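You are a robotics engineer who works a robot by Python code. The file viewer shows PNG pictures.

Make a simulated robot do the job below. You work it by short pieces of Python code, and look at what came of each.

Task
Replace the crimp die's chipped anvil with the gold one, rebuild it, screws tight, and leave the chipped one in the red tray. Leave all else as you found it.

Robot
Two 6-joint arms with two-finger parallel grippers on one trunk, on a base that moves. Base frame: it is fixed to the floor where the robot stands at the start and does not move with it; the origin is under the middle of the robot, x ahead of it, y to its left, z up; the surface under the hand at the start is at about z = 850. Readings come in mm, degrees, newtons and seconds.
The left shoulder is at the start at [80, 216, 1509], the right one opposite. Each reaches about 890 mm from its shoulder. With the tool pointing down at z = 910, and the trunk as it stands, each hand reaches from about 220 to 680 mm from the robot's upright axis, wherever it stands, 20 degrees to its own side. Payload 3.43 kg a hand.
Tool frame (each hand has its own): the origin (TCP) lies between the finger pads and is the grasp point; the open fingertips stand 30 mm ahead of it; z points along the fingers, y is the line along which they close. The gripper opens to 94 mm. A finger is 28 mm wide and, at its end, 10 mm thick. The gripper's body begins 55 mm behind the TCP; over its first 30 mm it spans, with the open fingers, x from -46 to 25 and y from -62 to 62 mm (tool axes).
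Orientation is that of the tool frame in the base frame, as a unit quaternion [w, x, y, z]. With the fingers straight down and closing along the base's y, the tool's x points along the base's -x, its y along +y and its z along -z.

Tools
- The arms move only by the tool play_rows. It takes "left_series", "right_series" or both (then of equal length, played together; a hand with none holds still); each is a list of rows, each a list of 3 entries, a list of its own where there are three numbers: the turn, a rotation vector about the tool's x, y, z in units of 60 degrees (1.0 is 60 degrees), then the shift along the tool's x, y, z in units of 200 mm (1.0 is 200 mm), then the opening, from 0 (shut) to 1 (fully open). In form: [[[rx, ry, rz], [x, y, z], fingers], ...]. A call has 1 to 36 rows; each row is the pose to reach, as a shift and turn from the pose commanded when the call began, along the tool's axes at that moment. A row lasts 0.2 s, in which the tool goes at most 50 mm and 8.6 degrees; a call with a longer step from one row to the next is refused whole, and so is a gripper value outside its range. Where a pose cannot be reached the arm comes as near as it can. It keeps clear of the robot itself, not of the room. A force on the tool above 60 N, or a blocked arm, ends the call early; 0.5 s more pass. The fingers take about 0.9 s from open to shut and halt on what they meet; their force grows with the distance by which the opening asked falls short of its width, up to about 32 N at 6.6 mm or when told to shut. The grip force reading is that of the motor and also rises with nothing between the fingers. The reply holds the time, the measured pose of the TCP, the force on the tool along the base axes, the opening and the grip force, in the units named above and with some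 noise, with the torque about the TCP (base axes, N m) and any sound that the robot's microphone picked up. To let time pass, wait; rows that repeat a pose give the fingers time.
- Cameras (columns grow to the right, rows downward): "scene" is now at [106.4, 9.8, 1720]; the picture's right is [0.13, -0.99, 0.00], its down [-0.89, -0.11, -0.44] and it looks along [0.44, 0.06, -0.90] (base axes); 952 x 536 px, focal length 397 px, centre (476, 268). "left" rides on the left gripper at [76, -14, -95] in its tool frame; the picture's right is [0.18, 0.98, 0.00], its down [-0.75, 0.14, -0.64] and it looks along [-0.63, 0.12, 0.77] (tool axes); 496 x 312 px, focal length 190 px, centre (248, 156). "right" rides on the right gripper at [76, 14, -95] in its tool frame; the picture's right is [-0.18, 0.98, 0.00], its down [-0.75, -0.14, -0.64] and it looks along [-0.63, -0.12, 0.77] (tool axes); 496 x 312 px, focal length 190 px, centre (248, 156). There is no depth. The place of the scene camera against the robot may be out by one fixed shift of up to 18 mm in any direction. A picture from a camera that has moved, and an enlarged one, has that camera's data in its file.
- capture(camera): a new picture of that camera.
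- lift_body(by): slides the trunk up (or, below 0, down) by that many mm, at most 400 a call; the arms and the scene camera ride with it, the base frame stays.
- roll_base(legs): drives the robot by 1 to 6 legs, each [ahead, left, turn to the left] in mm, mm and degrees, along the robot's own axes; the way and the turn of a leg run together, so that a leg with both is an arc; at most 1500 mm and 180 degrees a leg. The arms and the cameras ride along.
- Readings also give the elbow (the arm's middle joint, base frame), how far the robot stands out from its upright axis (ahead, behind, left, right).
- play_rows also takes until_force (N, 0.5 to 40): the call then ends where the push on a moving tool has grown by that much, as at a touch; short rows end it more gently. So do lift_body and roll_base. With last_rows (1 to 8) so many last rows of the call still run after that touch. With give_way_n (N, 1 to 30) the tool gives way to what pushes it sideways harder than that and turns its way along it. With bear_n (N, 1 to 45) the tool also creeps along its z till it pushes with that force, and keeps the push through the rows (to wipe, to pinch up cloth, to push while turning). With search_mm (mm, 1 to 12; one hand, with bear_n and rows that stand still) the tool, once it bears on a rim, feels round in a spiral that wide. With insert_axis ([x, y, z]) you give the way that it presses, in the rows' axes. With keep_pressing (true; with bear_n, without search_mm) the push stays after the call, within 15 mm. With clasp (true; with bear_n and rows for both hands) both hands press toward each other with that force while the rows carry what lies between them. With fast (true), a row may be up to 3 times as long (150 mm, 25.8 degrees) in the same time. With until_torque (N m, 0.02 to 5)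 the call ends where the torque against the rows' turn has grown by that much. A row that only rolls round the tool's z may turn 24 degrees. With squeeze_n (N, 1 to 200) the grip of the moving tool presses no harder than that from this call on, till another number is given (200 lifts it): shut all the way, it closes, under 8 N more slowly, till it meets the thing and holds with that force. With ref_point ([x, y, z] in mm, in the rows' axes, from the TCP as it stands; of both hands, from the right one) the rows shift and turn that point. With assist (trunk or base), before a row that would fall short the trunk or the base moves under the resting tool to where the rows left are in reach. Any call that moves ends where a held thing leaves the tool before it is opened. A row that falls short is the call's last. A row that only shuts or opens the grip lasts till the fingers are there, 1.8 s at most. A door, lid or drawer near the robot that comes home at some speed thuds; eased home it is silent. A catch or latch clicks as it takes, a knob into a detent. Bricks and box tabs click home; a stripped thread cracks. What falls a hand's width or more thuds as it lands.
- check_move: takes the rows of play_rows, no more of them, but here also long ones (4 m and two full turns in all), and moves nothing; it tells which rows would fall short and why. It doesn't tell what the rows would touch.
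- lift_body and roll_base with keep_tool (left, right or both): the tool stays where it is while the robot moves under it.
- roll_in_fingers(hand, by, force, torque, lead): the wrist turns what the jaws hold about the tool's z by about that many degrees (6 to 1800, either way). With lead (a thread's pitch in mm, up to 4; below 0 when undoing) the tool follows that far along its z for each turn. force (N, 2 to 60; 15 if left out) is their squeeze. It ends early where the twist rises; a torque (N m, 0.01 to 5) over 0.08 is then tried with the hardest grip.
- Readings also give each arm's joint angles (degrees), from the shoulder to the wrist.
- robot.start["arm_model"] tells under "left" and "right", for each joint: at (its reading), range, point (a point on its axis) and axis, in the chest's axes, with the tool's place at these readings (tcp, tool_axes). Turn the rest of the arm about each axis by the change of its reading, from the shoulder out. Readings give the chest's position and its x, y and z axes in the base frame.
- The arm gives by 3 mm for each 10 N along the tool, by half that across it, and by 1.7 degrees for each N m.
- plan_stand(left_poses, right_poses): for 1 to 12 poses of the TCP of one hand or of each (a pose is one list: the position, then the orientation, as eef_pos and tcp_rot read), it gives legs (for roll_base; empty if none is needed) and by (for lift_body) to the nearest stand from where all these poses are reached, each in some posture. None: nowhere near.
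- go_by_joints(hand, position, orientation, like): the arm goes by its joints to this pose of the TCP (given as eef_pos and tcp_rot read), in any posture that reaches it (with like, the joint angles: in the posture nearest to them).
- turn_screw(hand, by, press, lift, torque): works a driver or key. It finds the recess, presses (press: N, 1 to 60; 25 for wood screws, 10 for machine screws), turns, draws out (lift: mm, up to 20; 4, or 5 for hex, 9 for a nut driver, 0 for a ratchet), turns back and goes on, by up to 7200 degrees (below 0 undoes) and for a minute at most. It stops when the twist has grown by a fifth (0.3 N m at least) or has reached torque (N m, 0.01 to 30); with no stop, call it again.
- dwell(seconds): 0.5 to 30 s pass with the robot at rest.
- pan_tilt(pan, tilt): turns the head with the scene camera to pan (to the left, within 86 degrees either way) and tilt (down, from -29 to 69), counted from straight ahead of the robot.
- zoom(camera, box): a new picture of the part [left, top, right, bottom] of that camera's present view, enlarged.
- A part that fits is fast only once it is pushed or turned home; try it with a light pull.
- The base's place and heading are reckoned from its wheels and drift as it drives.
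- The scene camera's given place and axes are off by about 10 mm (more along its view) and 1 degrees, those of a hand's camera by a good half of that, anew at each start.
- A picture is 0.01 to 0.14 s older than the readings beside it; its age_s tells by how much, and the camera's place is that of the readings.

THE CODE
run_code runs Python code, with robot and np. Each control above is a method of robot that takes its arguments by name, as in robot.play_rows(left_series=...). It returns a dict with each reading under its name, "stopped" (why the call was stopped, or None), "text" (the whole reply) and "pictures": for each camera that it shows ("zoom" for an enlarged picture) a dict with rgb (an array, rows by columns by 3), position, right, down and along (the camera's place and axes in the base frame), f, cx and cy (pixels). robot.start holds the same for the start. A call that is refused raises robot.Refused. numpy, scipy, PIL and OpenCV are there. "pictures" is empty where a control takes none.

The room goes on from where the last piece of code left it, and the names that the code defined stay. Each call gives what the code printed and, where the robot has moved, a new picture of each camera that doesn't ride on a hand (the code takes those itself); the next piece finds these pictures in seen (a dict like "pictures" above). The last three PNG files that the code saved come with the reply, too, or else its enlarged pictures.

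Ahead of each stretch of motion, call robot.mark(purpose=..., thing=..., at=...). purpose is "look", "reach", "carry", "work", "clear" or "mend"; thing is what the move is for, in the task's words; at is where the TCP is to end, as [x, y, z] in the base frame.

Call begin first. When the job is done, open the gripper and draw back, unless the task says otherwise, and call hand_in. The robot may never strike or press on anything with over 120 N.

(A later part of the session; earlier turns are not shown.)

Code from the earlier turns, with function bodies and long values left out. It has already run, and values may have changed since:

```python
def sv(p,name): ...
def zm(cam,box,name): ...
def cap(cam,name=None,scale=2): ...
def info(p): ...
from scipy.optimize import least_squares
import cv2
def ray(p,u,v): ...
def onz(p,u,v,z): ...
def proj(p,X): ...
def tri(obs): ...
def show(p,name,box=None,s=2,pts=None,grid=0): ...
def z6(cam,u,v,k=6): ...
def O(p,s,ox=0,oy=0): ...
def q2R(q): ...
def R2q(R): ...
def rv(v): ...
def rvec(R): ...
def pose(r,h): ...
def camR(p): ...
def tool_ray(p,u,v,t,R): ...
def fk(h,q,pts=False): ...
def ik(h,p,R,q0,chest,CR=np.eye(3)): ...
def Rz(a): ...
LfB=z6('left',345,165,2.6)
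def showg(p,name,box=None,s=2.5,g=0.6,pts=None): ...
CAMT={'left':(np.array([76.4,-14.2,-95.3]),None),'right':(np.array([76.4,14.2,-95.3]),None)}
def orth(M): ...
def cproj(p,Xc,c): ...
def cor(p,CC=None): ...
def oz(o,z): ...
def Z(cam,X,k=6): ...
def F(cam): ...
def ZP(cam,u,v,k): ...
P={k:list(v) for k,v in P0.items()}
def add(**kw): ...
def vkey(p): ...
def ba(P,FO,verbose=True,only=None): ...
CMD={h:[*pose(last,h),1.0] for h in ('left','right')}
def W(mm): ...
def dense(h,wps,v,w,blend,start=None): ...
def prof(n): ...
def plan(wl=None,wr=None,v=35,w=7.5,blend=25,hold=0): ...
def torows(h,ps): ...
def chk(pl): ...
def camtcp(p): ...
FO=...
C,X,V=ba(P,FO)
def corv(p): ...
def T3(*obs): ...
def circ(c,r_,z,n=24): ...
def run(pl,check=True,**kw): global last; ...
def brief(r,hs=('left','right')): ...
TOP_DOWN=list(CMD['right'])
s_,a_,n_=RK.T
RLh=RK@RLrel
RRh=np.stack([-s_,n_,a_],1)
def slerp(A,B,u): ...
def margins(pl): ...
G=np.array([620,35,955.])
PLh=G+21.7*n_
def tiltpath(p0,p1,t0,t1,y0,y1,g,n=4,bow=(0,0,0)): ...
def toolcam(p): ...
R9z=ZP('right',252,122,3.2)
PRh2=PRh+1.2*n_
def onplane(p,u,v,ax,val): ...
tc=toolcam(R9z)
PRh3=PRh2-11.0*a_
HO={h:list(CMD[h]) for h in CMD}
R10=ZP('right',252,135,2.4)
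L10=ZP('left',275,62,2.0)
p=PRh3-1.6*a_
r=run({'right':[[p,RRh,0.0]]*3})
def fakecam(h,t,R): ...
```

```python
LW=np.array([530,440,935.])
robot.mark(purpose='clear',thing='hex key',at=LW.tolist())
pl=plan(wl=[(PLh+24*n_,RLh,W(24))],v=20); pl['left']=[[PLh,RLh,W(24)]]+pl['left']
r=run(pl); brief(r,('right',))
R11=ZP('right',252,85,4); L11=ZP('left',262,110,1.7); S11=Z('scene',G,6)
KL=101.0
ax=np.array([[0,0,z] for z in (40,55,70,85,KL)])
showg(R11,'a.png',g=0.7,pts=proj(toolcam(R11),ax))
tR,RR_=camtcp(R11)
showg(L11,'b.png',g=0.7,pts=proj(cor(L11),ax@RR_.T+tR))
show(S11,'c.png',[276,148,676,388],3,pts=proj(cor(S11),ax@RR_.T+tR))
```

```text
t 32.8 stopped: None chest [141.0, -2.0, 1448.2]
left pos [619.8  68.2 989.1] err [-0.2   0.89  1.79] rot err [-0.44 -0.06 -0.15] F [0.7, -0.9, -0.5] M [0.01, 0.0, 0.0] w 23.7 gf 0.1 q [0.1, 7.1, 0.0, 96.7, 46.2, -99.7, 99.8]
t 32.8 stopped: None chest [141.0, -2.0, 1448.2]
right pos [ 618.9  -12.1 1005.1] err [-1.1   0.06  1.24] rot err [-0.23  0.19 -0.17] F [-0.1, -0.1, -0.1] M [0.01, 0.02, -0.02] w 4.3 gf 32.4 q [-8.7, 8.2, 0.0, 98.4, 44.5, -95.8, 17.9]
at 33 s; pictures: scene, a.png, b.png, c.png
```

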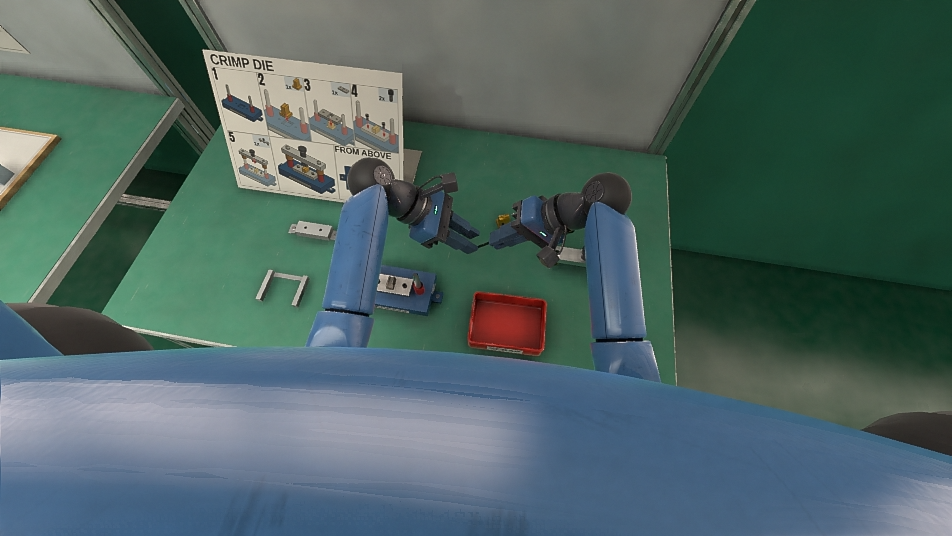

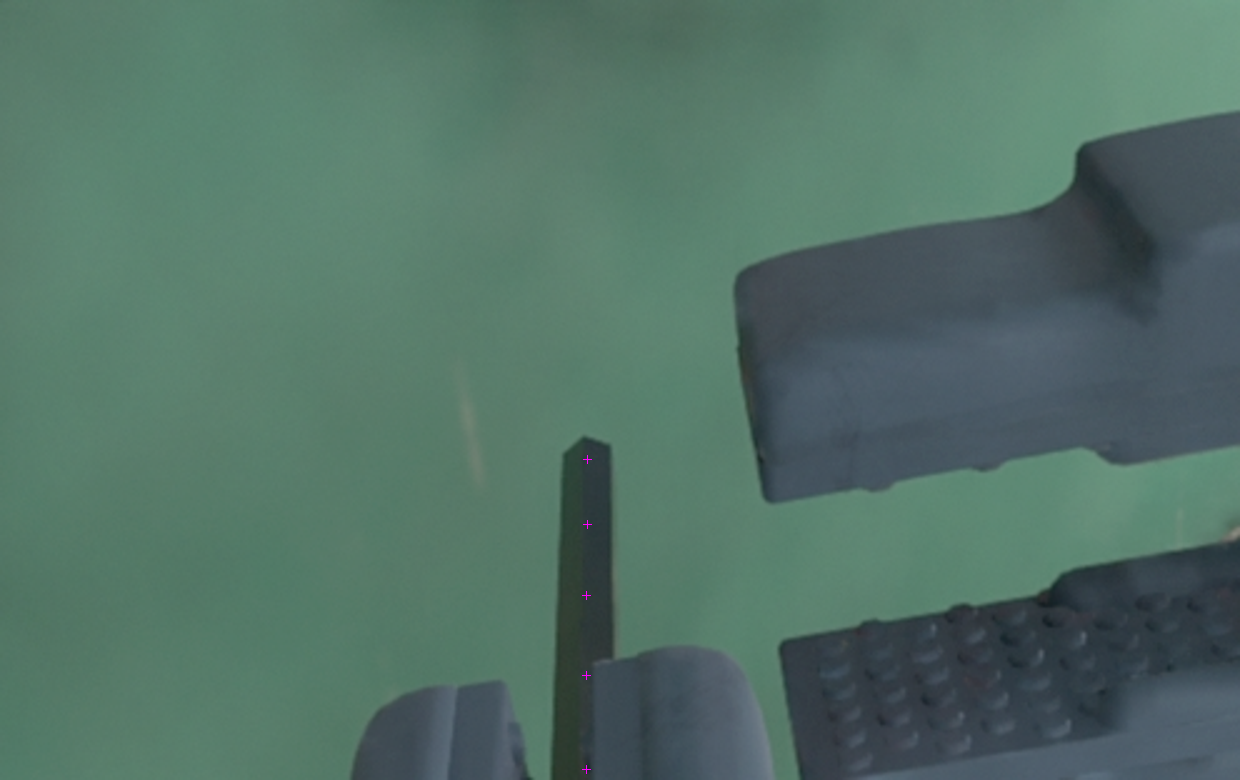

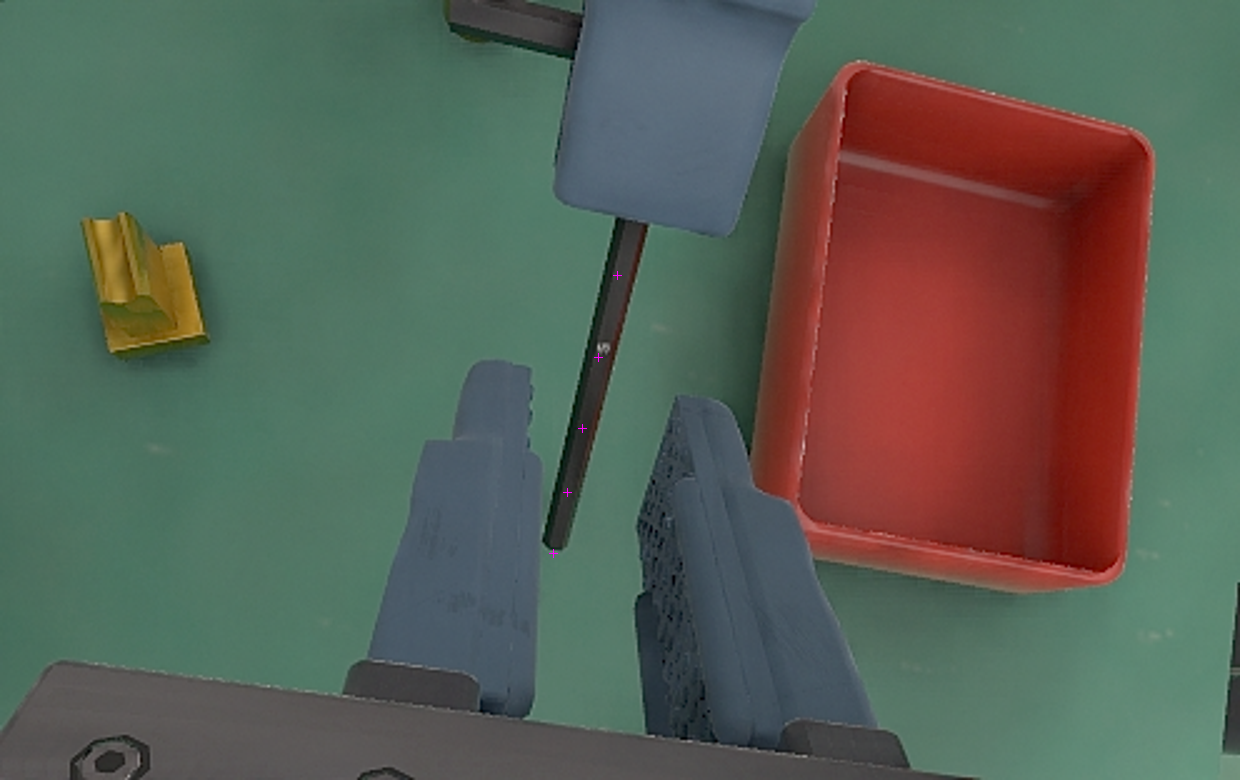

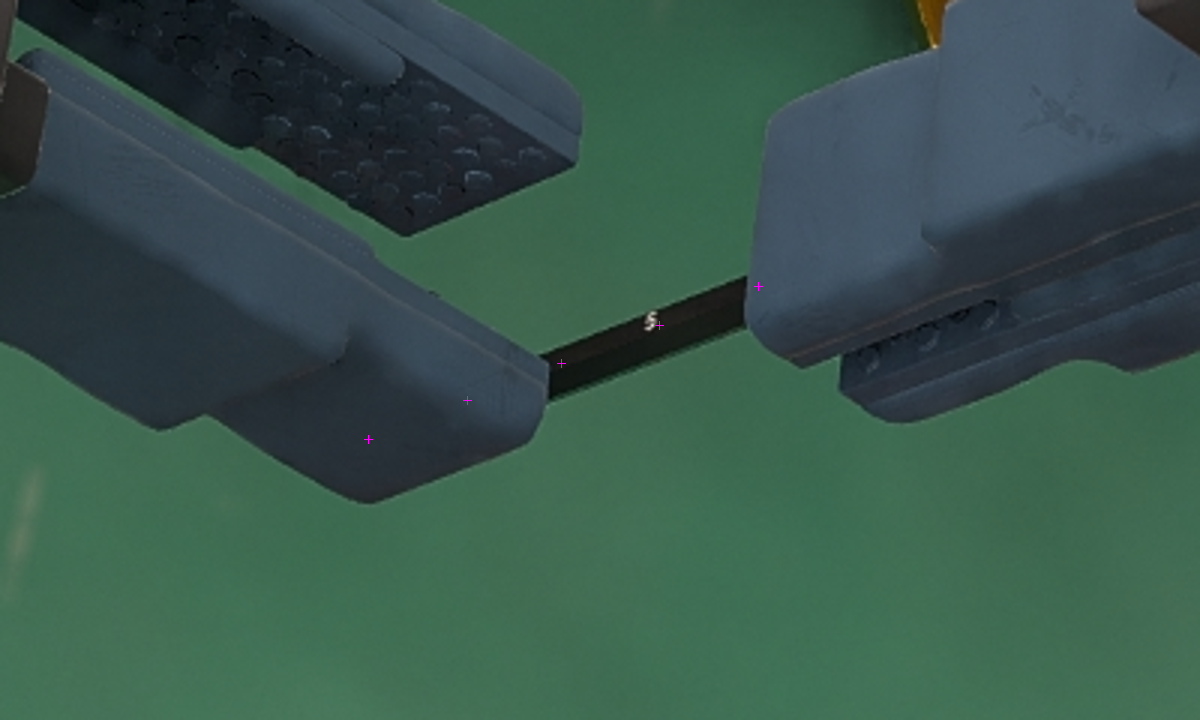

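```python
g11=O(L11,2.5)
C,X,V=ba(P,FO,verbose=False,only=['scrR','scrL','pinL','pinR','g_t0','g_t1','g_t2','base_bnr'])
def RTY(t,y): return rv([t,0,0])@Rz(y)
def tipw(tip,R,g=0.0): return (np.array(tip,float)-KL*R[:,2],R,g)
SR=np.array([545.0,185.2]); SL=np.array([548.6,243.0])
wl=[([628,160,975],RTY(-34,62)),([630,250,960],RTY(-23,34)),([615,345,947],RTY(-12,4)),(LW,RTY(0,-28))]
wr=[tipw([618,105,926],RTY(33,0)),tipw([610,150,920],RTY(20,0)),tipw([585,180,915],RTY(8,0)),tipw([*SR,908],RTY(0,0)),tipw([*SR,898],RTY(0,0))]
pl=plan(wl=wl,wr=wr,blend=60); margins(pl)
print([np.round(p+KL*R[:,2]).tolist() for p,R,g in pl['right']])
robot.mark(purpose='carry',thing='hex key, to the right screw',at=[*SR,999])
r=run(pl)
R12=ZP('right',248,92,6); L12=Z('left',[547,200,895],4); S12=Z('scene',[547,214,895],6)
showg(R12,'a.png',g=0.6,pts=[proj(toolcam(R12),[0,0,KL]),proj(toolcam(R12),[0,0,KL+8]),proj(cor(R12),X['scrR'])])
showg(L12,'b.png',g=0.7,pts=[proj(cor(L12),X[k]) for k in X]); show(S12,'c.png',[276,148,676,388],3)
for p in (L12,R12): t,R=camtcp(p); print(t-CMD[p['cam']][0],rvec(R@CMD[p['cam']][1].T))
```

```text
cost 65.50699554349387 237
[[-4.94  4.13  1.47  0.12  0.06 -0.5   0.25  0.51  0.7   0.1   0.07  0.06]
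 [ 0.57 -2.12  9.42 -0.14 -0.36 -0.11  0.32  0.5   0.67  0.1   0.11  0.08]
 [ 3.   21.68  4.45  0.2   0.49  0.39  1.71  1.98  1.44  0.13  0.11  0.08]]
[13.56 29.12  0.6   0.2   0.97  0.15] [0.12 0.64 0.17 0.58 0.72 0.06]
base_bnr [497.47 132.39 850.46] [0.33 0.37 0.86]
pinR [543.6  154.22 952.7 ] [0.34 0.34 0.79]
scrR [545.23 185.11 890.43] [0.36 0.36 0.86]
scrL [548.91 242.98 890.42] [0.33 0.36 0.86]
pinL [550.81 273.94 952.71] [0.32 0.36 0.79]
g_t1 [727.39   0.76 857.  ] [0.47 0.43 0.87]
g_t0 [738.21 -26.46 856.98] [0.5  0.47 0.88]
g_t2 [752.6   11.05 857.17] [0.51 0.44 0.89]
worst [('keyshort', 'scene', 2.3), ('g_s2', 'right', 2.3), ('rr_no', 'scene', 2.3), ('lr_fi', 'left', 2.3), ('rr_ni', 'scene', 1.8)]
left [15, 13, 11, 9, 7, 6, 5, 4, 4, 4, 3, 4, 4, 4, 5, 5, 6, 8, 9, 9] [  36.    5.    0.  101.   -0. -106.  -64.]
right [19, 19, 19, 19, 18, 18, 17, 16, 16, 15, 14, 13, 12, 10, 9, 8, 7, 6, 7, 7] [ -51.   28.    0.   79.    0. -107.   51.]
[[620.0, 61.0, 932.0], [620.0, 66.0, 931.0], [619.0, 75.0, 930.0], [619.0, 85.0, 928.0], [618.0, 96.0, 927.0], [617.0, 106.0, 926.0], [616.0, 115.0, 924.0], [614.0, 125.0, 923.0], [613.0, 135.0, 922.0], [610.0, 144.0, 920.0], [606.0, 152.0, 919.0], [601.0, 160.0, 918.0], [595.0, 168.0, 917.0], [588.0, 175.0, 915.0], [579.0, 179.0, 914.0], [568.0, 182.0, 912.0], [555.0, 184.0, 910.0], [546.0, 185.0, 907.0], [545.0, 185.0, 900.0], [545.0, 185.0, 898.0]]
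t 38.0 stopped: None chest [141.0, -2.0, 1448.2]
left pos [532.3 441.7 935.4] err [2.3 1.7 0.4] rot err [-0.44  0.11 -0.02] F [0.3, 0.7, 0.5] M [-0.01, -0.01, -0.03] w 23.7 gf 0.1 q [36.6, 5.0, 0.0, 100.6, 0.4, -105.8, -64.3]
right pos [ 544.2  184.9 1000.5] err [-0.8 -0.3  1.5] rot err [-0.11 -0.11  0.  ] F [-0.6, -0.6, 0.1] M [-0.02, 0.01, -0.01] w 4.3 gf 31.6 q [-51.3, 27.7, 0.0, 79.7, -0.1, -107.3, 51.1]
[0.76 0.36 0.66] [-0.45 -0.13  0.03]
[-0.3  -0.06  1.52] [-0.01 -0.16  0.12]
at 38 s; pictures: scene, a.png, b.png, c.png
```

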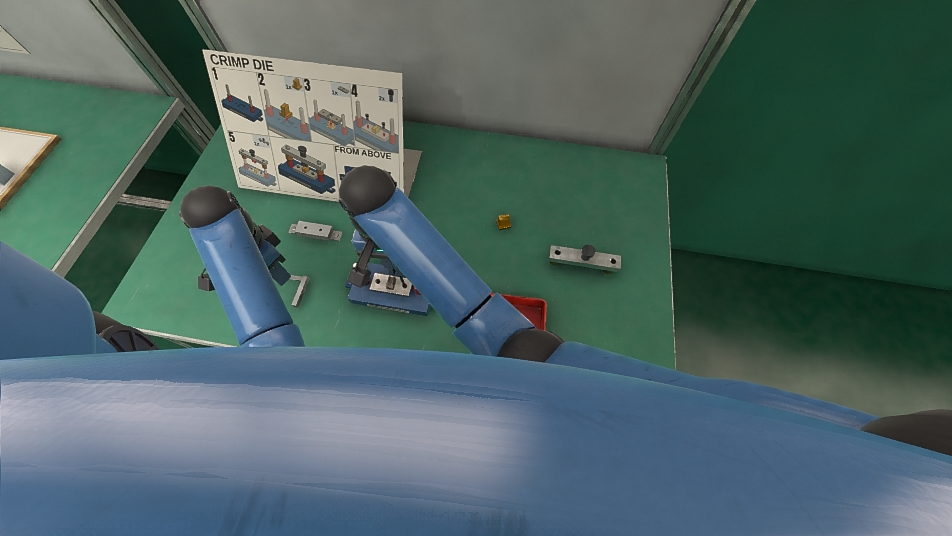

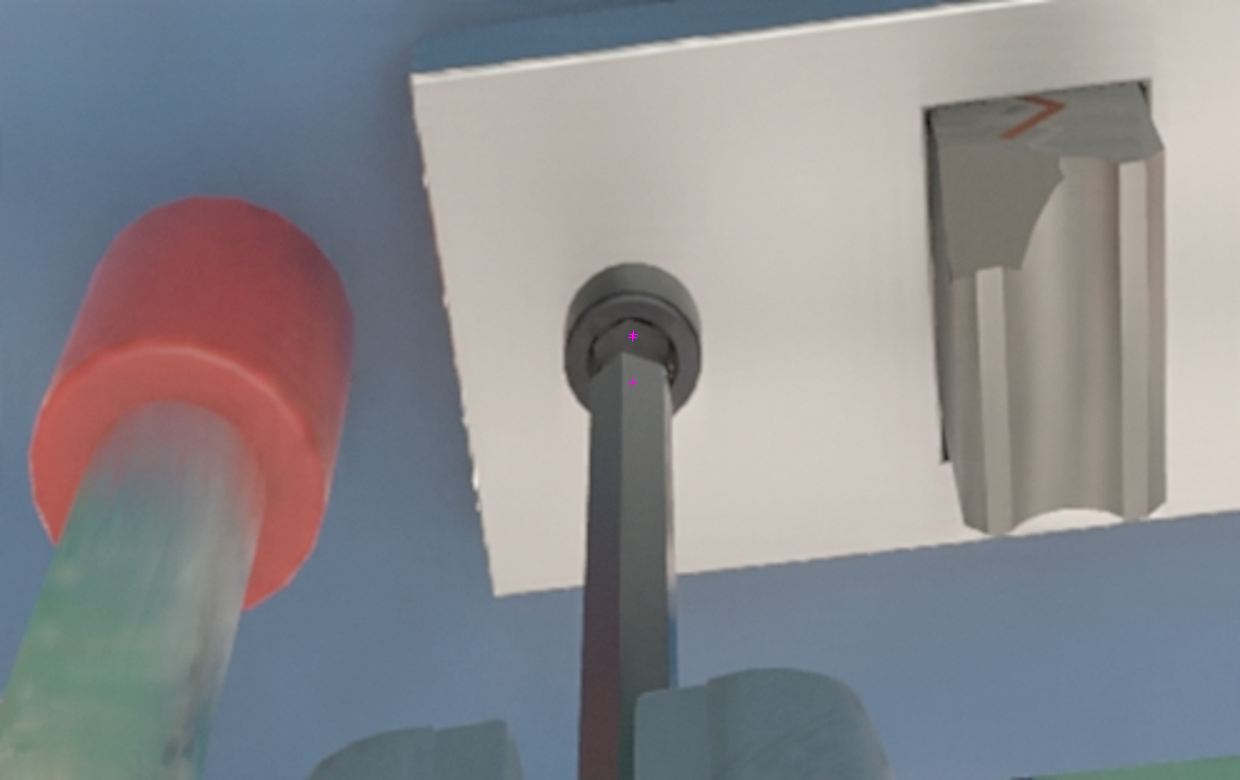

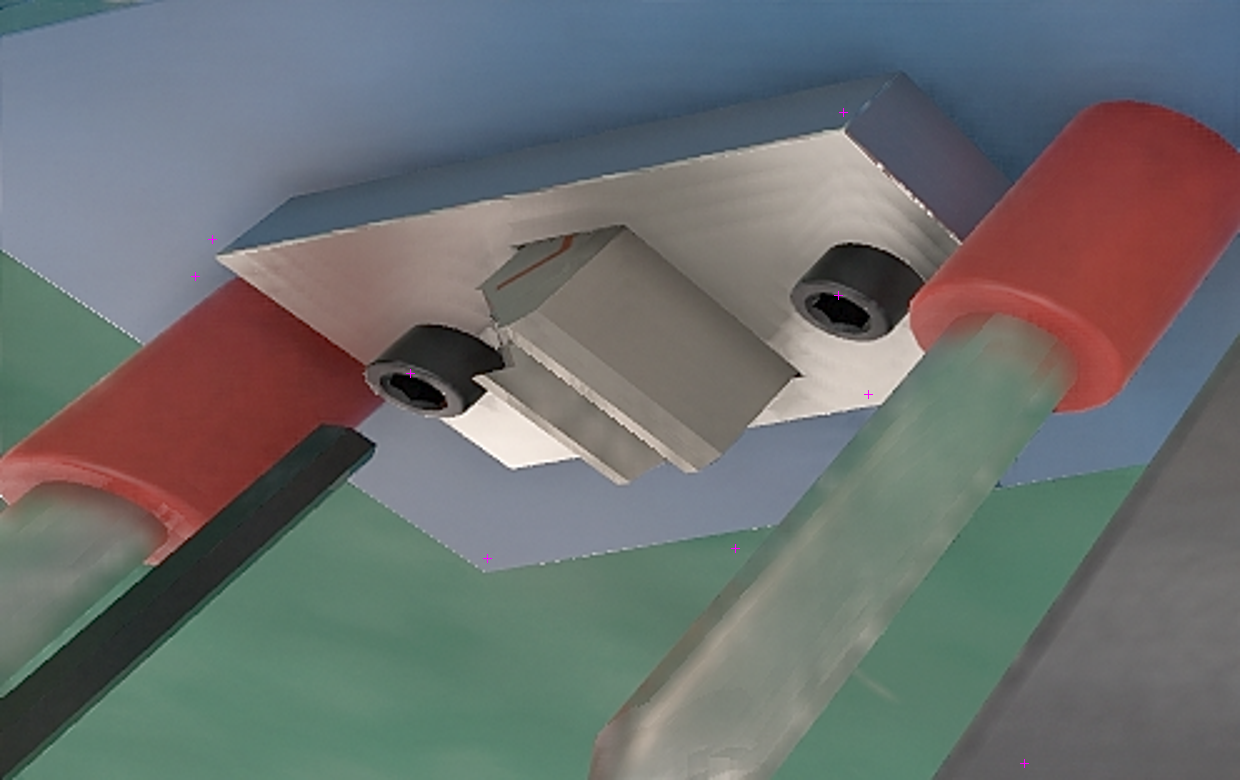

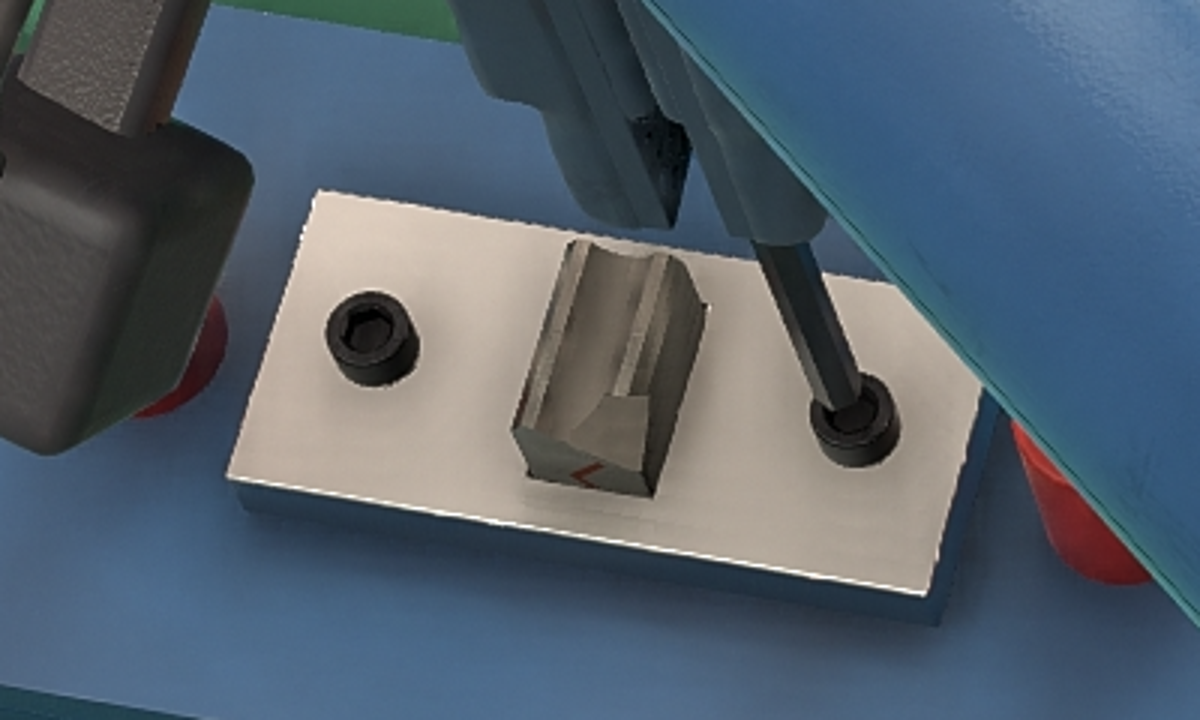

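```python
CMD['right'][0]=CMD['right'][0]+[-0.6,0,1.3]
for c in (TOP_DOWN,HO['right']): c[0]=c[0]+[-0.6,0,1.3]
def look(X0,name=True):
    a=ZP('right',248,92,6); b=Z('left',X0,6)
    showg(a,'a.png',g=0.6,s=2,pts=[proj(toolcam(a),[0,0,KL])]); showg(b,'b.png',g=0.6,s=2)
    t,R=camtcp(a); print('cam tcp',t,'tip',t+KL*R[:,2]); return a,b
p=CMD['right'][0]+[1.2,0,0]; print(p)
robot.mark(purpose='work',thing='right screw',at=[p[0],p[1],988])
r=run(plan(wr=[(p+[0,0,-4],Rz(-3.5)),(p+[0,0,-15],)],v=2.5,blend=2),until_force=5)
a,b=look([545,190,893])
```

```text
[ 545.6  185.2 1000.3]
on line right [545.6  185.2  988.77]
t 40.3 stopped: stopped in row 9 (right hand): the force on the tool changed by as much as was asked; the commanded pose now lies on the row's line, as far along as the tool got chest [141.0, -2.0, 1448.1]
right pos [545.  185.1 988.9] err [-0.6  -0.1   0.13] rot err [-0.12 -0.11 -0.05] F [-0.2, -1.4, 0.2] M [-0.03, 0.01, -0.04] w 4.3 gf 31.9 q [-51.3, 27.8, 0.0, 77.7, -0.1, -105.5, 54.5]
cam tcp [545.29 186.22 988.74] tip [545.39 185.87 887.74]
at 40 s; pictures: scene, a.png, b.png
```

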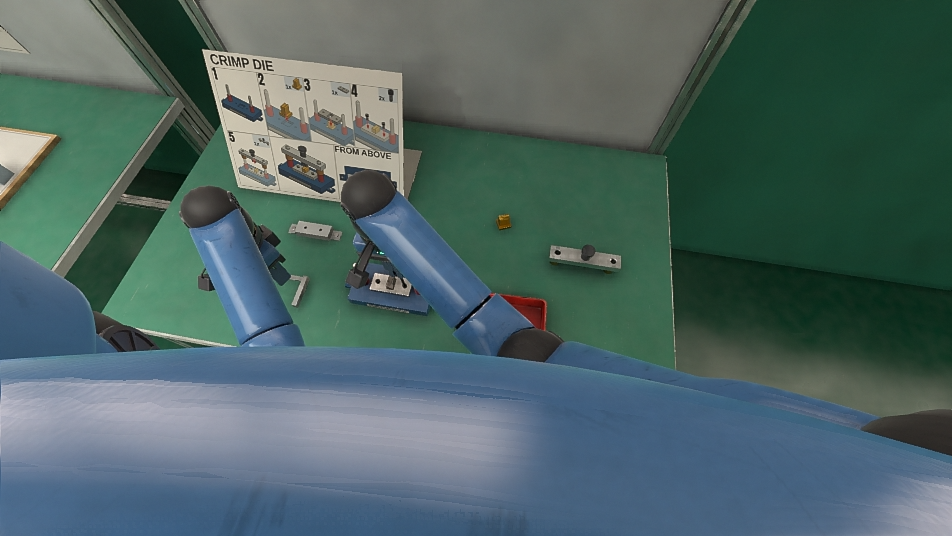

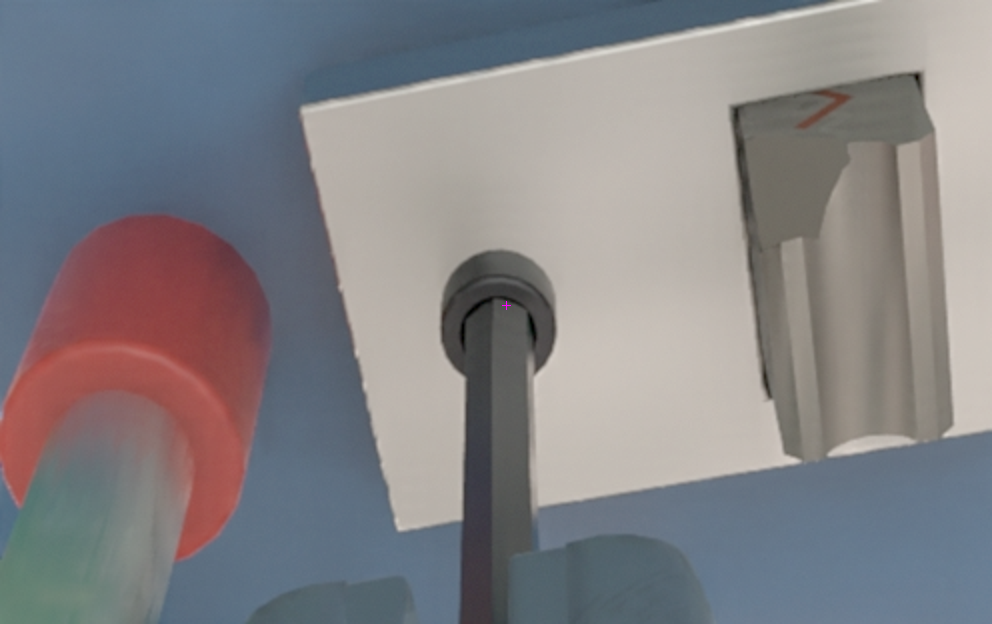

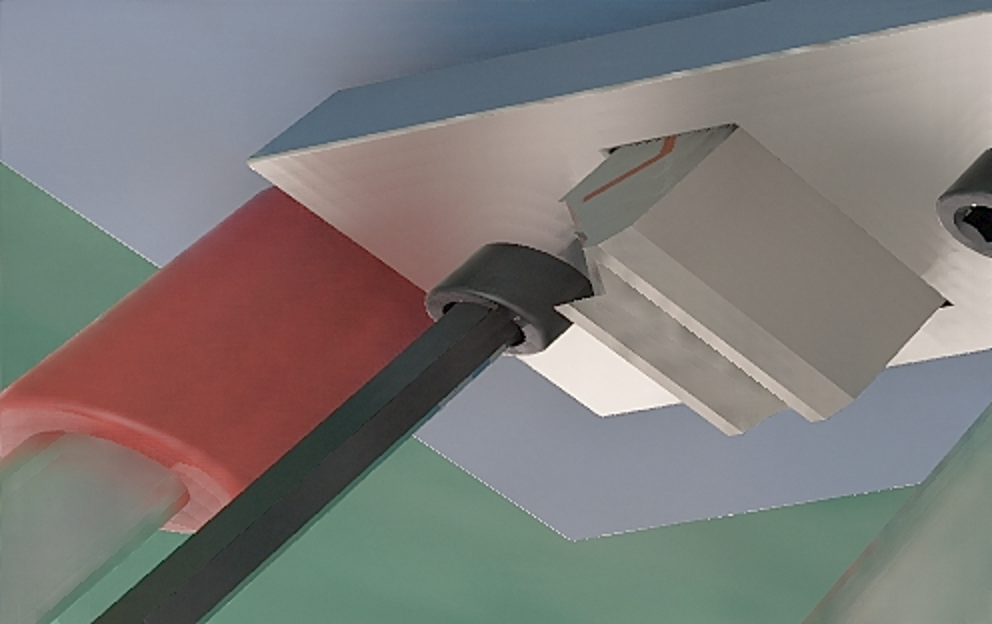

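```python
PRs=np.array([545.6,184.7,986.8])
robot.mark(purpose='work',thing='right screw',at=PRs.tolist())
for ys in ([-3.5,2],[8],[14],[20]):
    r=run({'right':[[PRs,Rz(y),0.0] for y in ys]})
    if abs(r['right_moment'][2])>0.6 or r['right_grip_width']>6.5: break
a,b=look([545,190,893])
```

```text
t 41.1 stopped: None chest [140.4, -2.2, 1448.2]
right pos [546.5 184.9 988.9] err [0.9 0.2 2.1] rot err [ 0.35 -0.11 -0.17] F [-0.1, 0.5, 4.8] M [0.02, 0.02, 0.0] w 4.3 gf 32.2 q [-51.1, 27.5, 0.0, 78.1, 0.1, -105.3, 49.0]
t 41.6 stopped: None chest [140.6, -2.2, 1448.2]
right pos [546.5 185.3 988.9] err [0.9 0.6 2.1] rot err [-0.1  -0.24  0.14] F [0.1, -0.7, 2.6] M [0.0, 0.05, -0.01] w 4.3 gf 31.9 q [-51.2, 27.7, 0.0, 77.8, -0.1, -105.5, 42.9]
t 42.2 stopped: None chest [140.6, -2.0, 1448.2]
right pos [546.6 184.6 988.9] err [ 1.  -0.1  2.1] rot err [0.34 0.04 0.02] F [1.4, 0.4, 2.8] M [0.04, 0.02, -0.01] w 4.3 gf 32.1 q [-51.0, 27.5, 0.0, 78.1, 0.1, -105.4, 36.9]
t 42.8 stopped: None chest [140.6, -2.3, 1448.2]
right pos [546.7 184.5 988.9] err [ 1.1 -0.2  2.1] rot err [ 0.23  0.04 -0.08] F [-0.2, -0.2, 2.7] M [-0.06, -0.01, 0.02] w 4.3 gf 31.9 q [-51.0, 27.5, 0.0, 78.1, 0.2, -105.4, 31.1]
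cam tcp [545.09 184.69 988.7 ] tip [544.88 185.11 887.7 ]
at 43 s; pictures: scene, a.png, b.png
```

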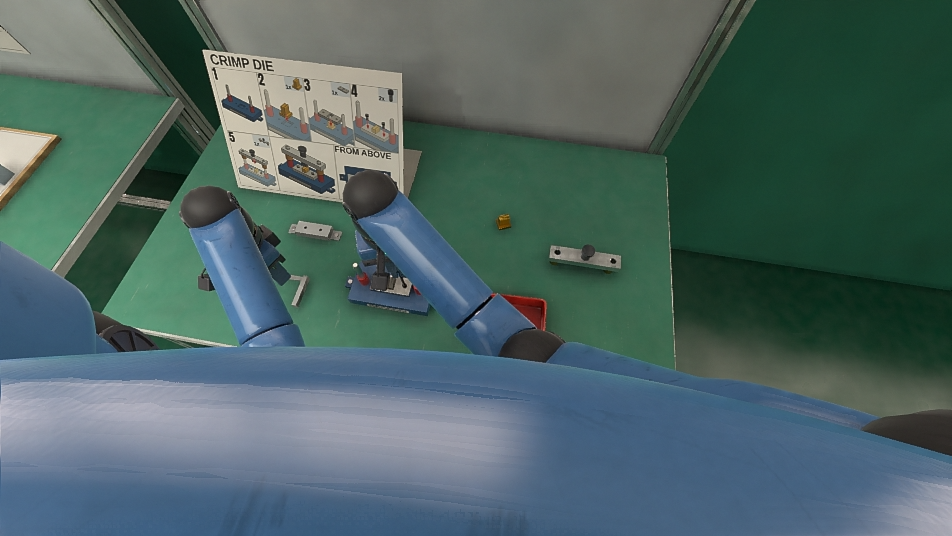

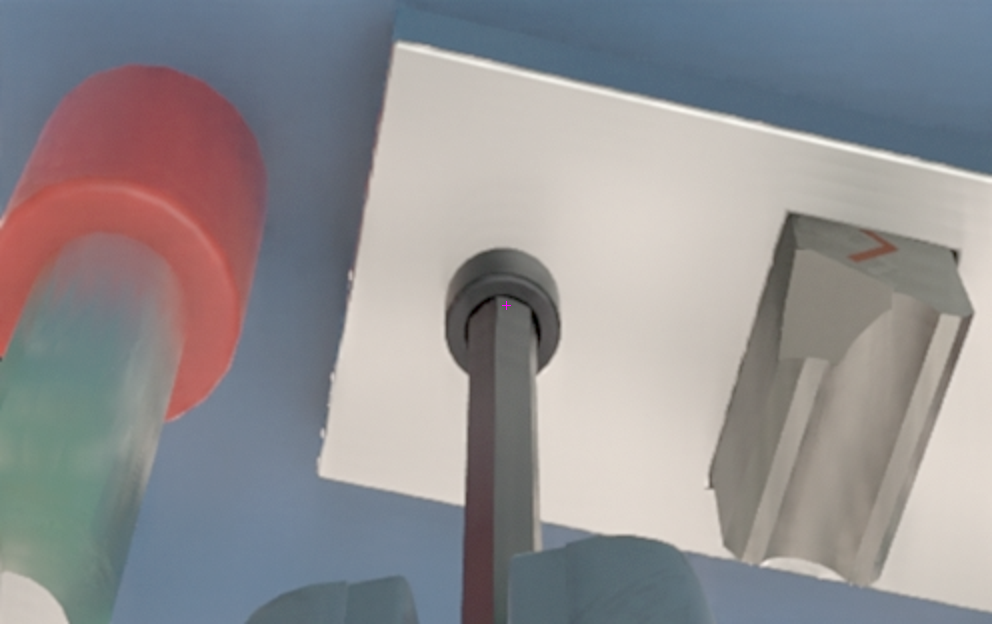

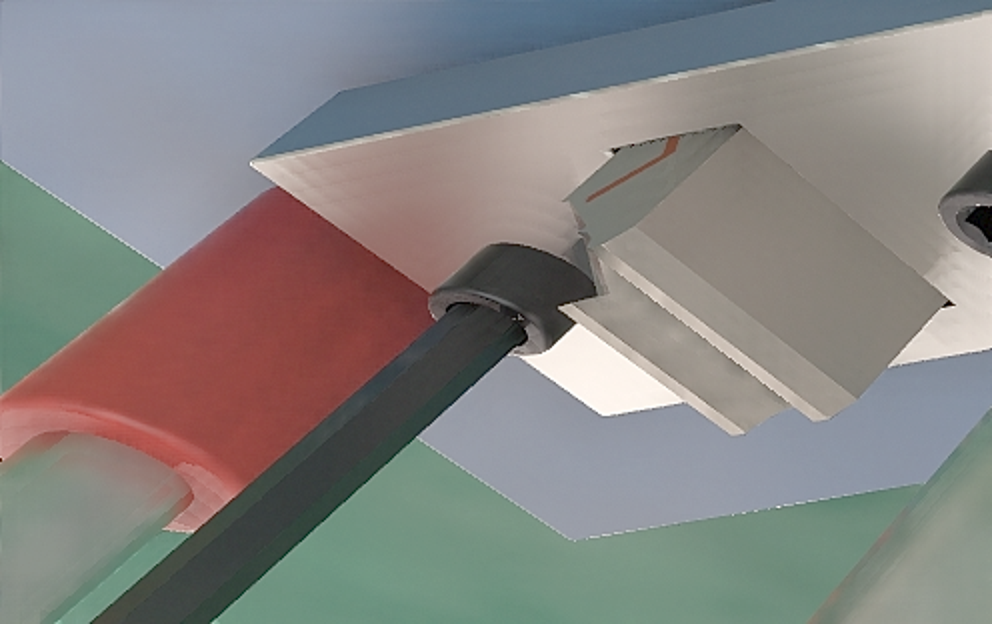

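```python
def roll(p,y0,y1,step=23.5):
    n=1
    def pr(n):
        t=np.arange(n)+0.5; vv=np.minimum(1,np.minimum(t,n-t)/1.0); return np.cumsum(vv)/vv.sum()
    while np.diff(np.r_[0,pr(n)]).max()*abs(y1-y0)>step: n+=1
    return [[np.array(p,float),Rz(y0+(y1-y0)*u),0.0] for u in pr(n)]
def torows(h,ps):
    p0,R0_,_=CMD[h]; out=[]; prev=np.zeros(3)
    for p,R,g in ps:
        w=rvec(R0_.T@R); n=np.linalg.norm(w)
        if n>1e-6:
            w2=w*(n-360)/n
            if np.linalg.norm(w2-prev)<np.linalg.norm(w-prev): w=w2
        prev=w; out.append([(w/60).tolist(),(R0_.T@(p-p0)/200).tolist(),float(g)])
    return out
L_ref=Z('left',[547,214,893],4)
r=run({'right':roll(PRs,20,215)})
a,b=look([545,190,893]); showg(b,'c.png',g=0.6,s=2)
up=PRs+[0,0,8.5]
r=run({'right':[[PRs+[0,0,5],Rz(215),0.0],[up,Rz(215),0.0]]+roll(up,215,-89)})
a,b=look([545,190,893])
```

```text
t 45.2 stopped: None chest [140.8, -2.1, 1448.2]
right pos [545.5 184.7 989.9] err [-0.1  0.   3.1] rot err [-0.15 -0.29 -0.2 ] F [2.8, -0.9, 3.6] M [-0.04, -0.18, -0.03] w 4.3 gf 31.9 q [-51.2, 27.7, 0.0, 77.8, -0.2, -105.5, -163.9]
cam tcp [546.94 186.43 988.06] tip [547.32 186.34 887.06]
t 48.8 stopped: None chest [141.0, -1.9, 1448.2]
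right pos [544.7 184.9 996.3] err [-0.9  0.2  1. ] rot err [-0.08  0.08  0.13] F [0.2, 0.2, -0.5] M [0.0, -0.04, 0.01] w 4.3 gf 32.3 q [-51.1, 27.9, 0.0, 78.7, 0.1, -106.7, 139.9]
cam tcp [544.81 184.91 995.31] tip [544.63 184.67 894.31]
at 49 s; pictures: scene, c.png, a.png, b.png
```

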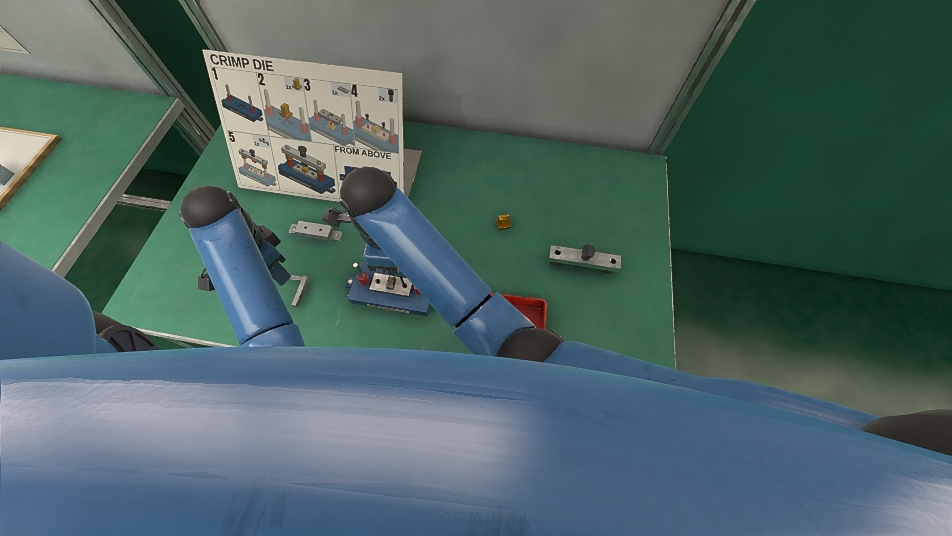

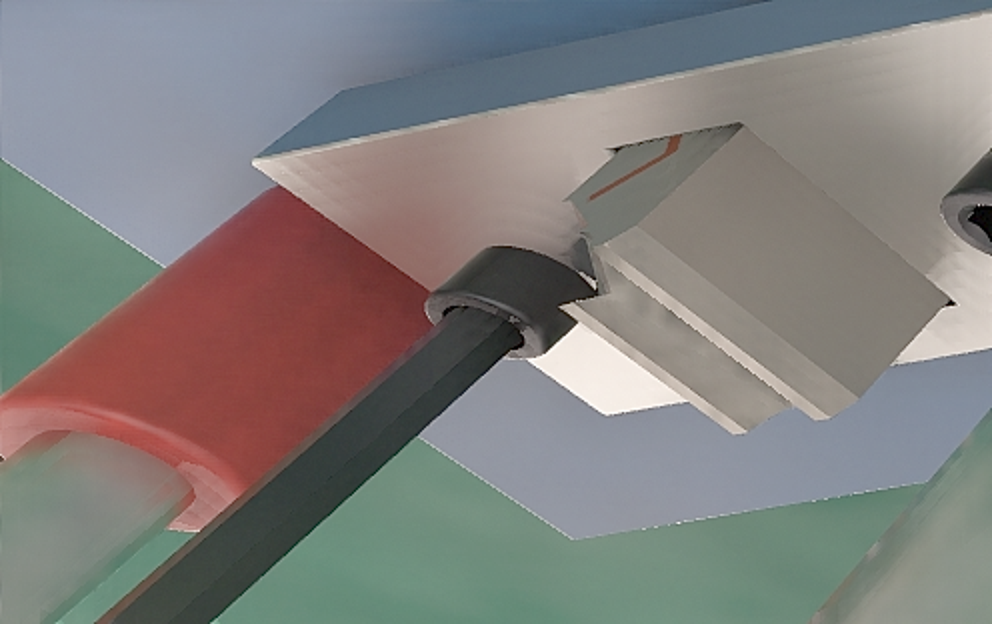

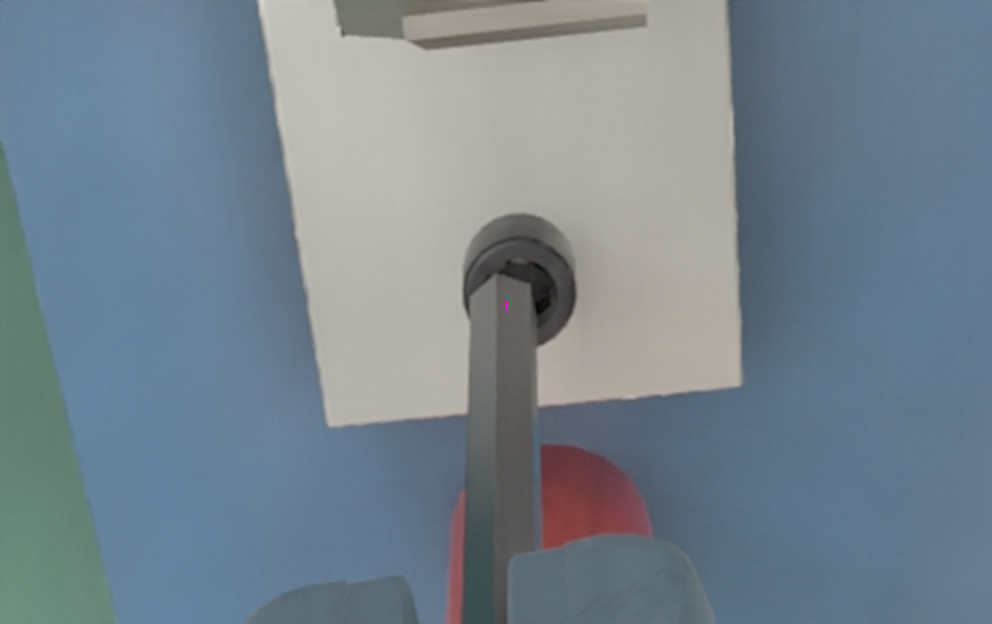

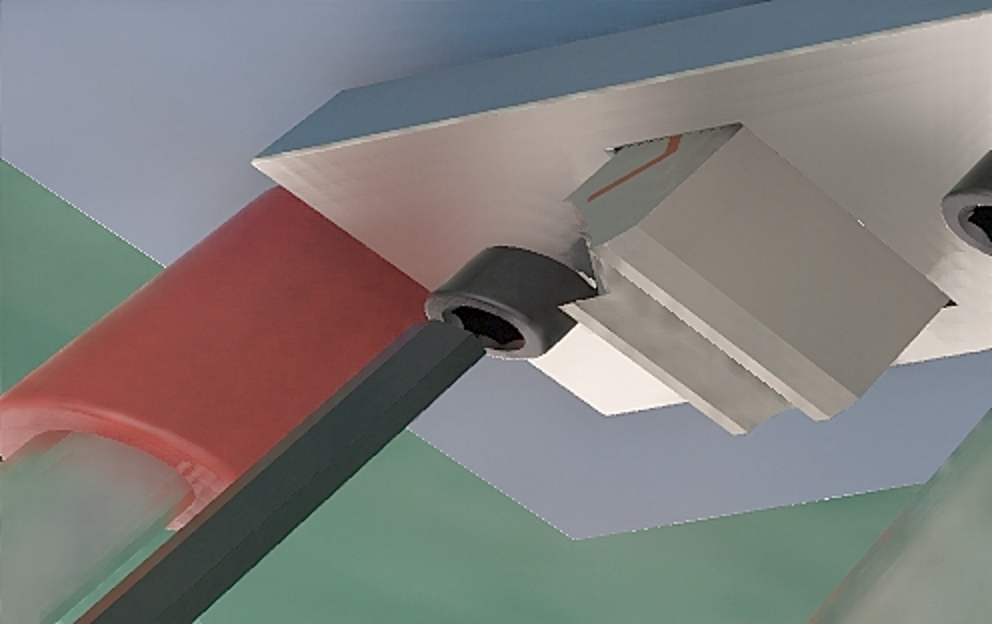

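```python
from scipy.spatial import ConvexHull
def headfit(a,zt,x0=(0,0),dbg=None):
    """screw head (dia 10 x 6) centre in tool x,y, its top at tool z=zt"""
    tc=toolcam(a); g=cv2.GaussianBlur(np.asarray(a['rgb']).astype(np.float32).mean(2),(0,0),0.8)
    c=proj(tc,[x0[0],x0[1],zt+3]); ci=c.astype(int); win=g[ci[1]-50:ci[1]+50,ci[0]-55:ci[0]+55]
    lo,hi=np.percentile(win,12),np.percentile(win,80); m=(g<lo+0.4*(hi-lo)).astype(np.uint8)
    pts=np.concatenate([k[:,0] for k in cv2.findContours(m,cv2.RETR_LIST,cv2.CHAIN_APPROX_NONE)[0]]).astype(float)+0.5
    kt=proj(tc,[0,0,KL])
    sel=(np.linalg.norm(pts-c,axis=1)<50)&~((np.abs(pts[:,0]-kt[0]+2)<22)&(pts[:,1]>kt[1]-18)); pts=pts[sel]
    def sil(x): return proj(tc,np.r_[circ(x,4.9,zt+0.3,48),circ(x,4.9,zt+5.8,48)])
    def res(x):
        E=ConvexHull(sil(x)).equations; return (pts@E[:,:2].T+E[:,2]).max(1)
    s=least_squares(res,np.array(x0,float)+0.01,loss='soft_l1',f_scale=1,diff_step=None)
    s=least_squares(res,s.x,loss='cauchy',f_scale=0.7)
    # key's side offset from its edges below the head
    rows=range(int(kt[1])+45,int(kt[1])+70); cs=[]
    for v in rows:
        ii=np.where(m[v,int(kt[0])-32:int(kt[0])+32])[0]
        if 28<len(ii)<44: cs.append((ii[0]+ii[-1]+1)/2+int(kt[0])-32)
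    ky=(np.median(cs)-kt[0])/6.0 if cs else np.nan
    if dbg: showg(a,dbg,[int(kt[0])-80,int(kt[1])-80,int(kt[0])+80,int(kt[1])+70],5,0.5,pts=list(sil(s.x)[::6])+[proj(tc,[*TIP,KL]),proj(tc,[TIP[0]+2.89,TIP[1],KL])])
    return s.x,float(np.median(np.abs(s.fun))),len(pts),ky
TIP=np.array([0.6,-0.3])
zs=890.4+218/360
print(headfit(a,CMD['right'][0][2]+0.3-zs,dbg='a.png'))
print(headfit(R12,1000.4-890.4,dbg='b.png'))
```

```text
(array([-0.86,  0.89]), 0.6304491298349575, 114, np.float64(-0.2587936225178898))
(array([-2.18, -0.61]), 0.5329079192106505, 128, np.float64(-0.2587936225178898))
at 49 s; pictures: a.png, b.png
```

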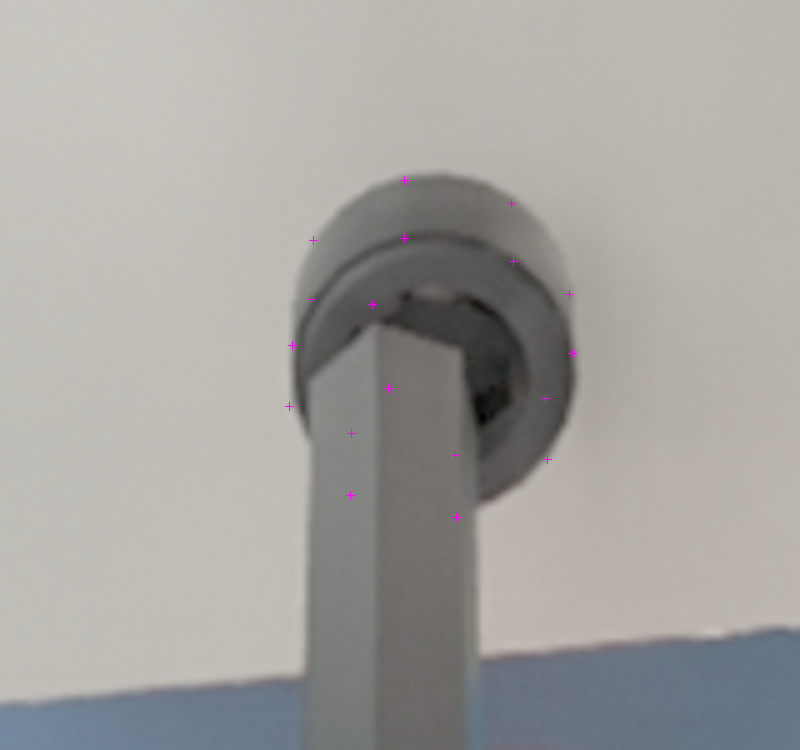

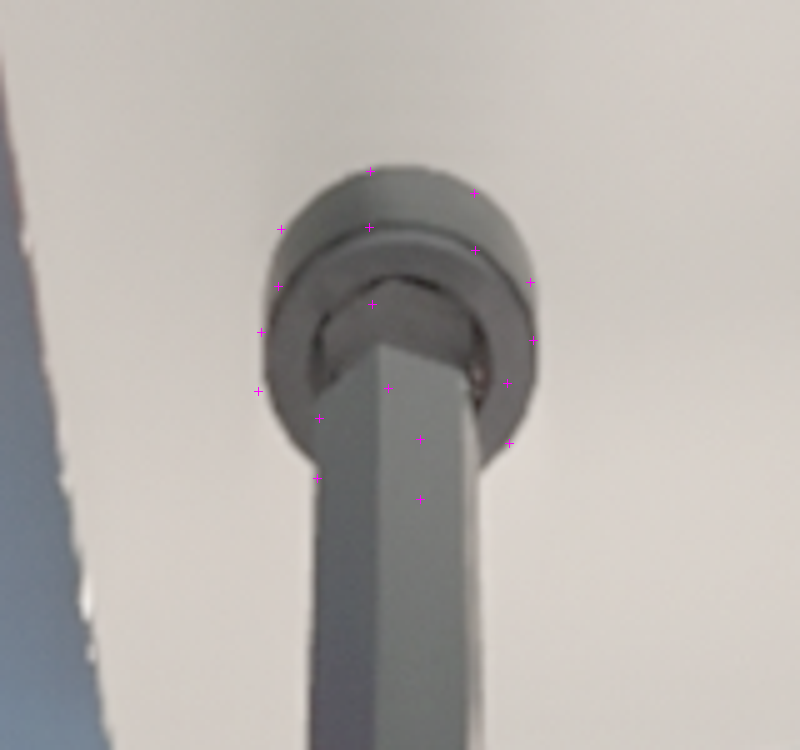

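```python
TIP=np.array([-0.05,-0.3])
def gray(p): return np.asarray(p['rgb']).astype(np.float32).mean(2)
def match(p0,box,p1,rad=45):
    g0,g1=np.sqrt(gray(p0)),np.sqrt(gray(p1)); T=g0[box[1]:box[3],box[0]:box[2]]
    x0,y0=max(0,box[0]-rad),max(0,box[1]-rad); S=g1[y0:box[3]+rad,x0:box[2]+rad]
    M=cv2.matchTemplate(S,T,cv2.TM_CCOEFF_NORMED); j,i=np.unravel_index(M.argmax(),M.shape); d=np.array([i,j],float)
    if 0<i<M.shape[1]-1 and 0<j<M.shape[0]-1:
        d+=[0.5*(M[j,i-1]-M[j,i+1])/(M[j,i-1]-2*M[j,i]+M[j,i+1]),0.5*(M[j-1,i]-M[j+1,i])/(M[j-1,i]-2*M[j,i]+M[j+1,i])]
    return d+[x0-box[0],y0-box[1]],float(M.max())
ZB=988.8-890.4   # commanded TCP height over the screw top with the key at the socket's floor
def enter(zs,press=1.3):
    a=ZP('right',248,92,6); p,R,_=CMD['right']; x,e,n,ky=headfit(a,p[2]+0.3-zs,dbg='a.png'); d=R@np.r_[x-TIP,0]
    print('  head',x,round(e,2),n,'key y',round(ky,2),'shift',d[:2])
    if e>1.3 or np.linalg.norm(d)>3: print('  unsure'); return None
    q=p+d; q[2]=zs+ZB-press; q1=q.copy(); q1[2]=min(p[2]-1,zs+ZB+4)
    r=run({'right':[[q1,R,0.0],[(q1+q)/2,R,0.0],[q,R,0.0]]},check=False)
    return q if r['right_contact_force'][2]<6.5 and not r['stopped'] else None
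def stroke_out(zs,y0=-89,y1=215):
    q=enter(zs)
    if q is None: return None
    up=q+[0,0,8]
    r=run({'right':roll(q,y0,y1)+[[q+[0,0,5],Rz(y1),0.0],[up,Rz(y1),0.0]]+roll(up,y1,-89)})
    return None if r['stopped'] else zs+300/360
Bs=[b]
robot.mark(purpose='work',thing='right screw',at=PRs.tolist())
for i in range(2):
    z2=stroke_out(zs)
    if z2 is None: break
    zs=z2; Bs.append(Z('left',[545,190,893],6)); print('zs',zs,match(Bs[-2],[210,118,280,150],Bs[-1],15),match(Bs[-2],[115,40,190,95],Bs[-1],15))
a,b=look([545,190,893])
```

```text
head [-0.86  0.88] 0.63 114 key y -0.26 shift [ 1.2  -0.79]
t 49.7 stopped: None chest [140.7, -2.2, 1448.2]
right pos [547.5 185.3 989.6] err [0.7  1.39 1.49] rot err [-0.08  0.24  0.3 ] F [-0.7, -0.2, 2.0] M [-0.05, 0.03, -0.01] w 4.3 gf 31.5 q [-51.0, 27.9, 0.0, 77.5, 0.1, -105.6, 139.6]
t 56.2 stopped: None chest [141.0, -2.0, 1448.2]
right pos [547.1 185.3 997.6] err [0.3  1.39 1.49] rot err [-0.16 -0.16 -0.19] F [-0.9, 0.4, -1.3] M [-0.05, 0.01, -0.02] w 4.3 gf 31.7 q [-51.1, 27.9, 0.0, 78.9, -0.2, -106.8, 140.1]
zs 891.838888888889 (array([-0.62,  1.72]), 0.9017068147659302) (array([-1.  ,  0.34]), 0.9529997110366821)
  head [ 0.02 -0.9 ] 0.85 131 key y nan shift [-0.6   0.06]
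t 57.1 stopped: None chest [140.7, -1.9, 1448.3]
right pos [546.3 183.3 989.8] err [ 0.1  -0.67  0.86] rot err [0.16 0.   0.3 ] F [-0.4, 0.9, 1.9] M [0.08, -0.02, 0.0] w 4.3 gf 32.1 q [-51.0, 27.6, 0.0, 78.1, 0.0, -105.6, 139.8]
t 63.4 stopped: None chest [141.0, -2.0, 1448.2]
right pos [546.3 183.7 996.6] err [ 0.1  -0.27 -0.34] rot err [-0.08  0.24 -0.03] F [0.3, -0.4, -0.2] M [-0.04, -0.01, 0.0] w 4.3 gf 32.1 q [-50.9, 28.0, 0.0, 78.9, 0.1, -107.0, 139.7]
zs 892.6722222222223 (array([ 1.19, -0.12]), 0.9131603240966797) (array([-0.03, -0.31]), 0.9574351906776428)
cam tcp [547.12 183.45 996.89] tip [546.77 183.26 895.89]
at 63 s; pictures: scene, a.png, b.png
```

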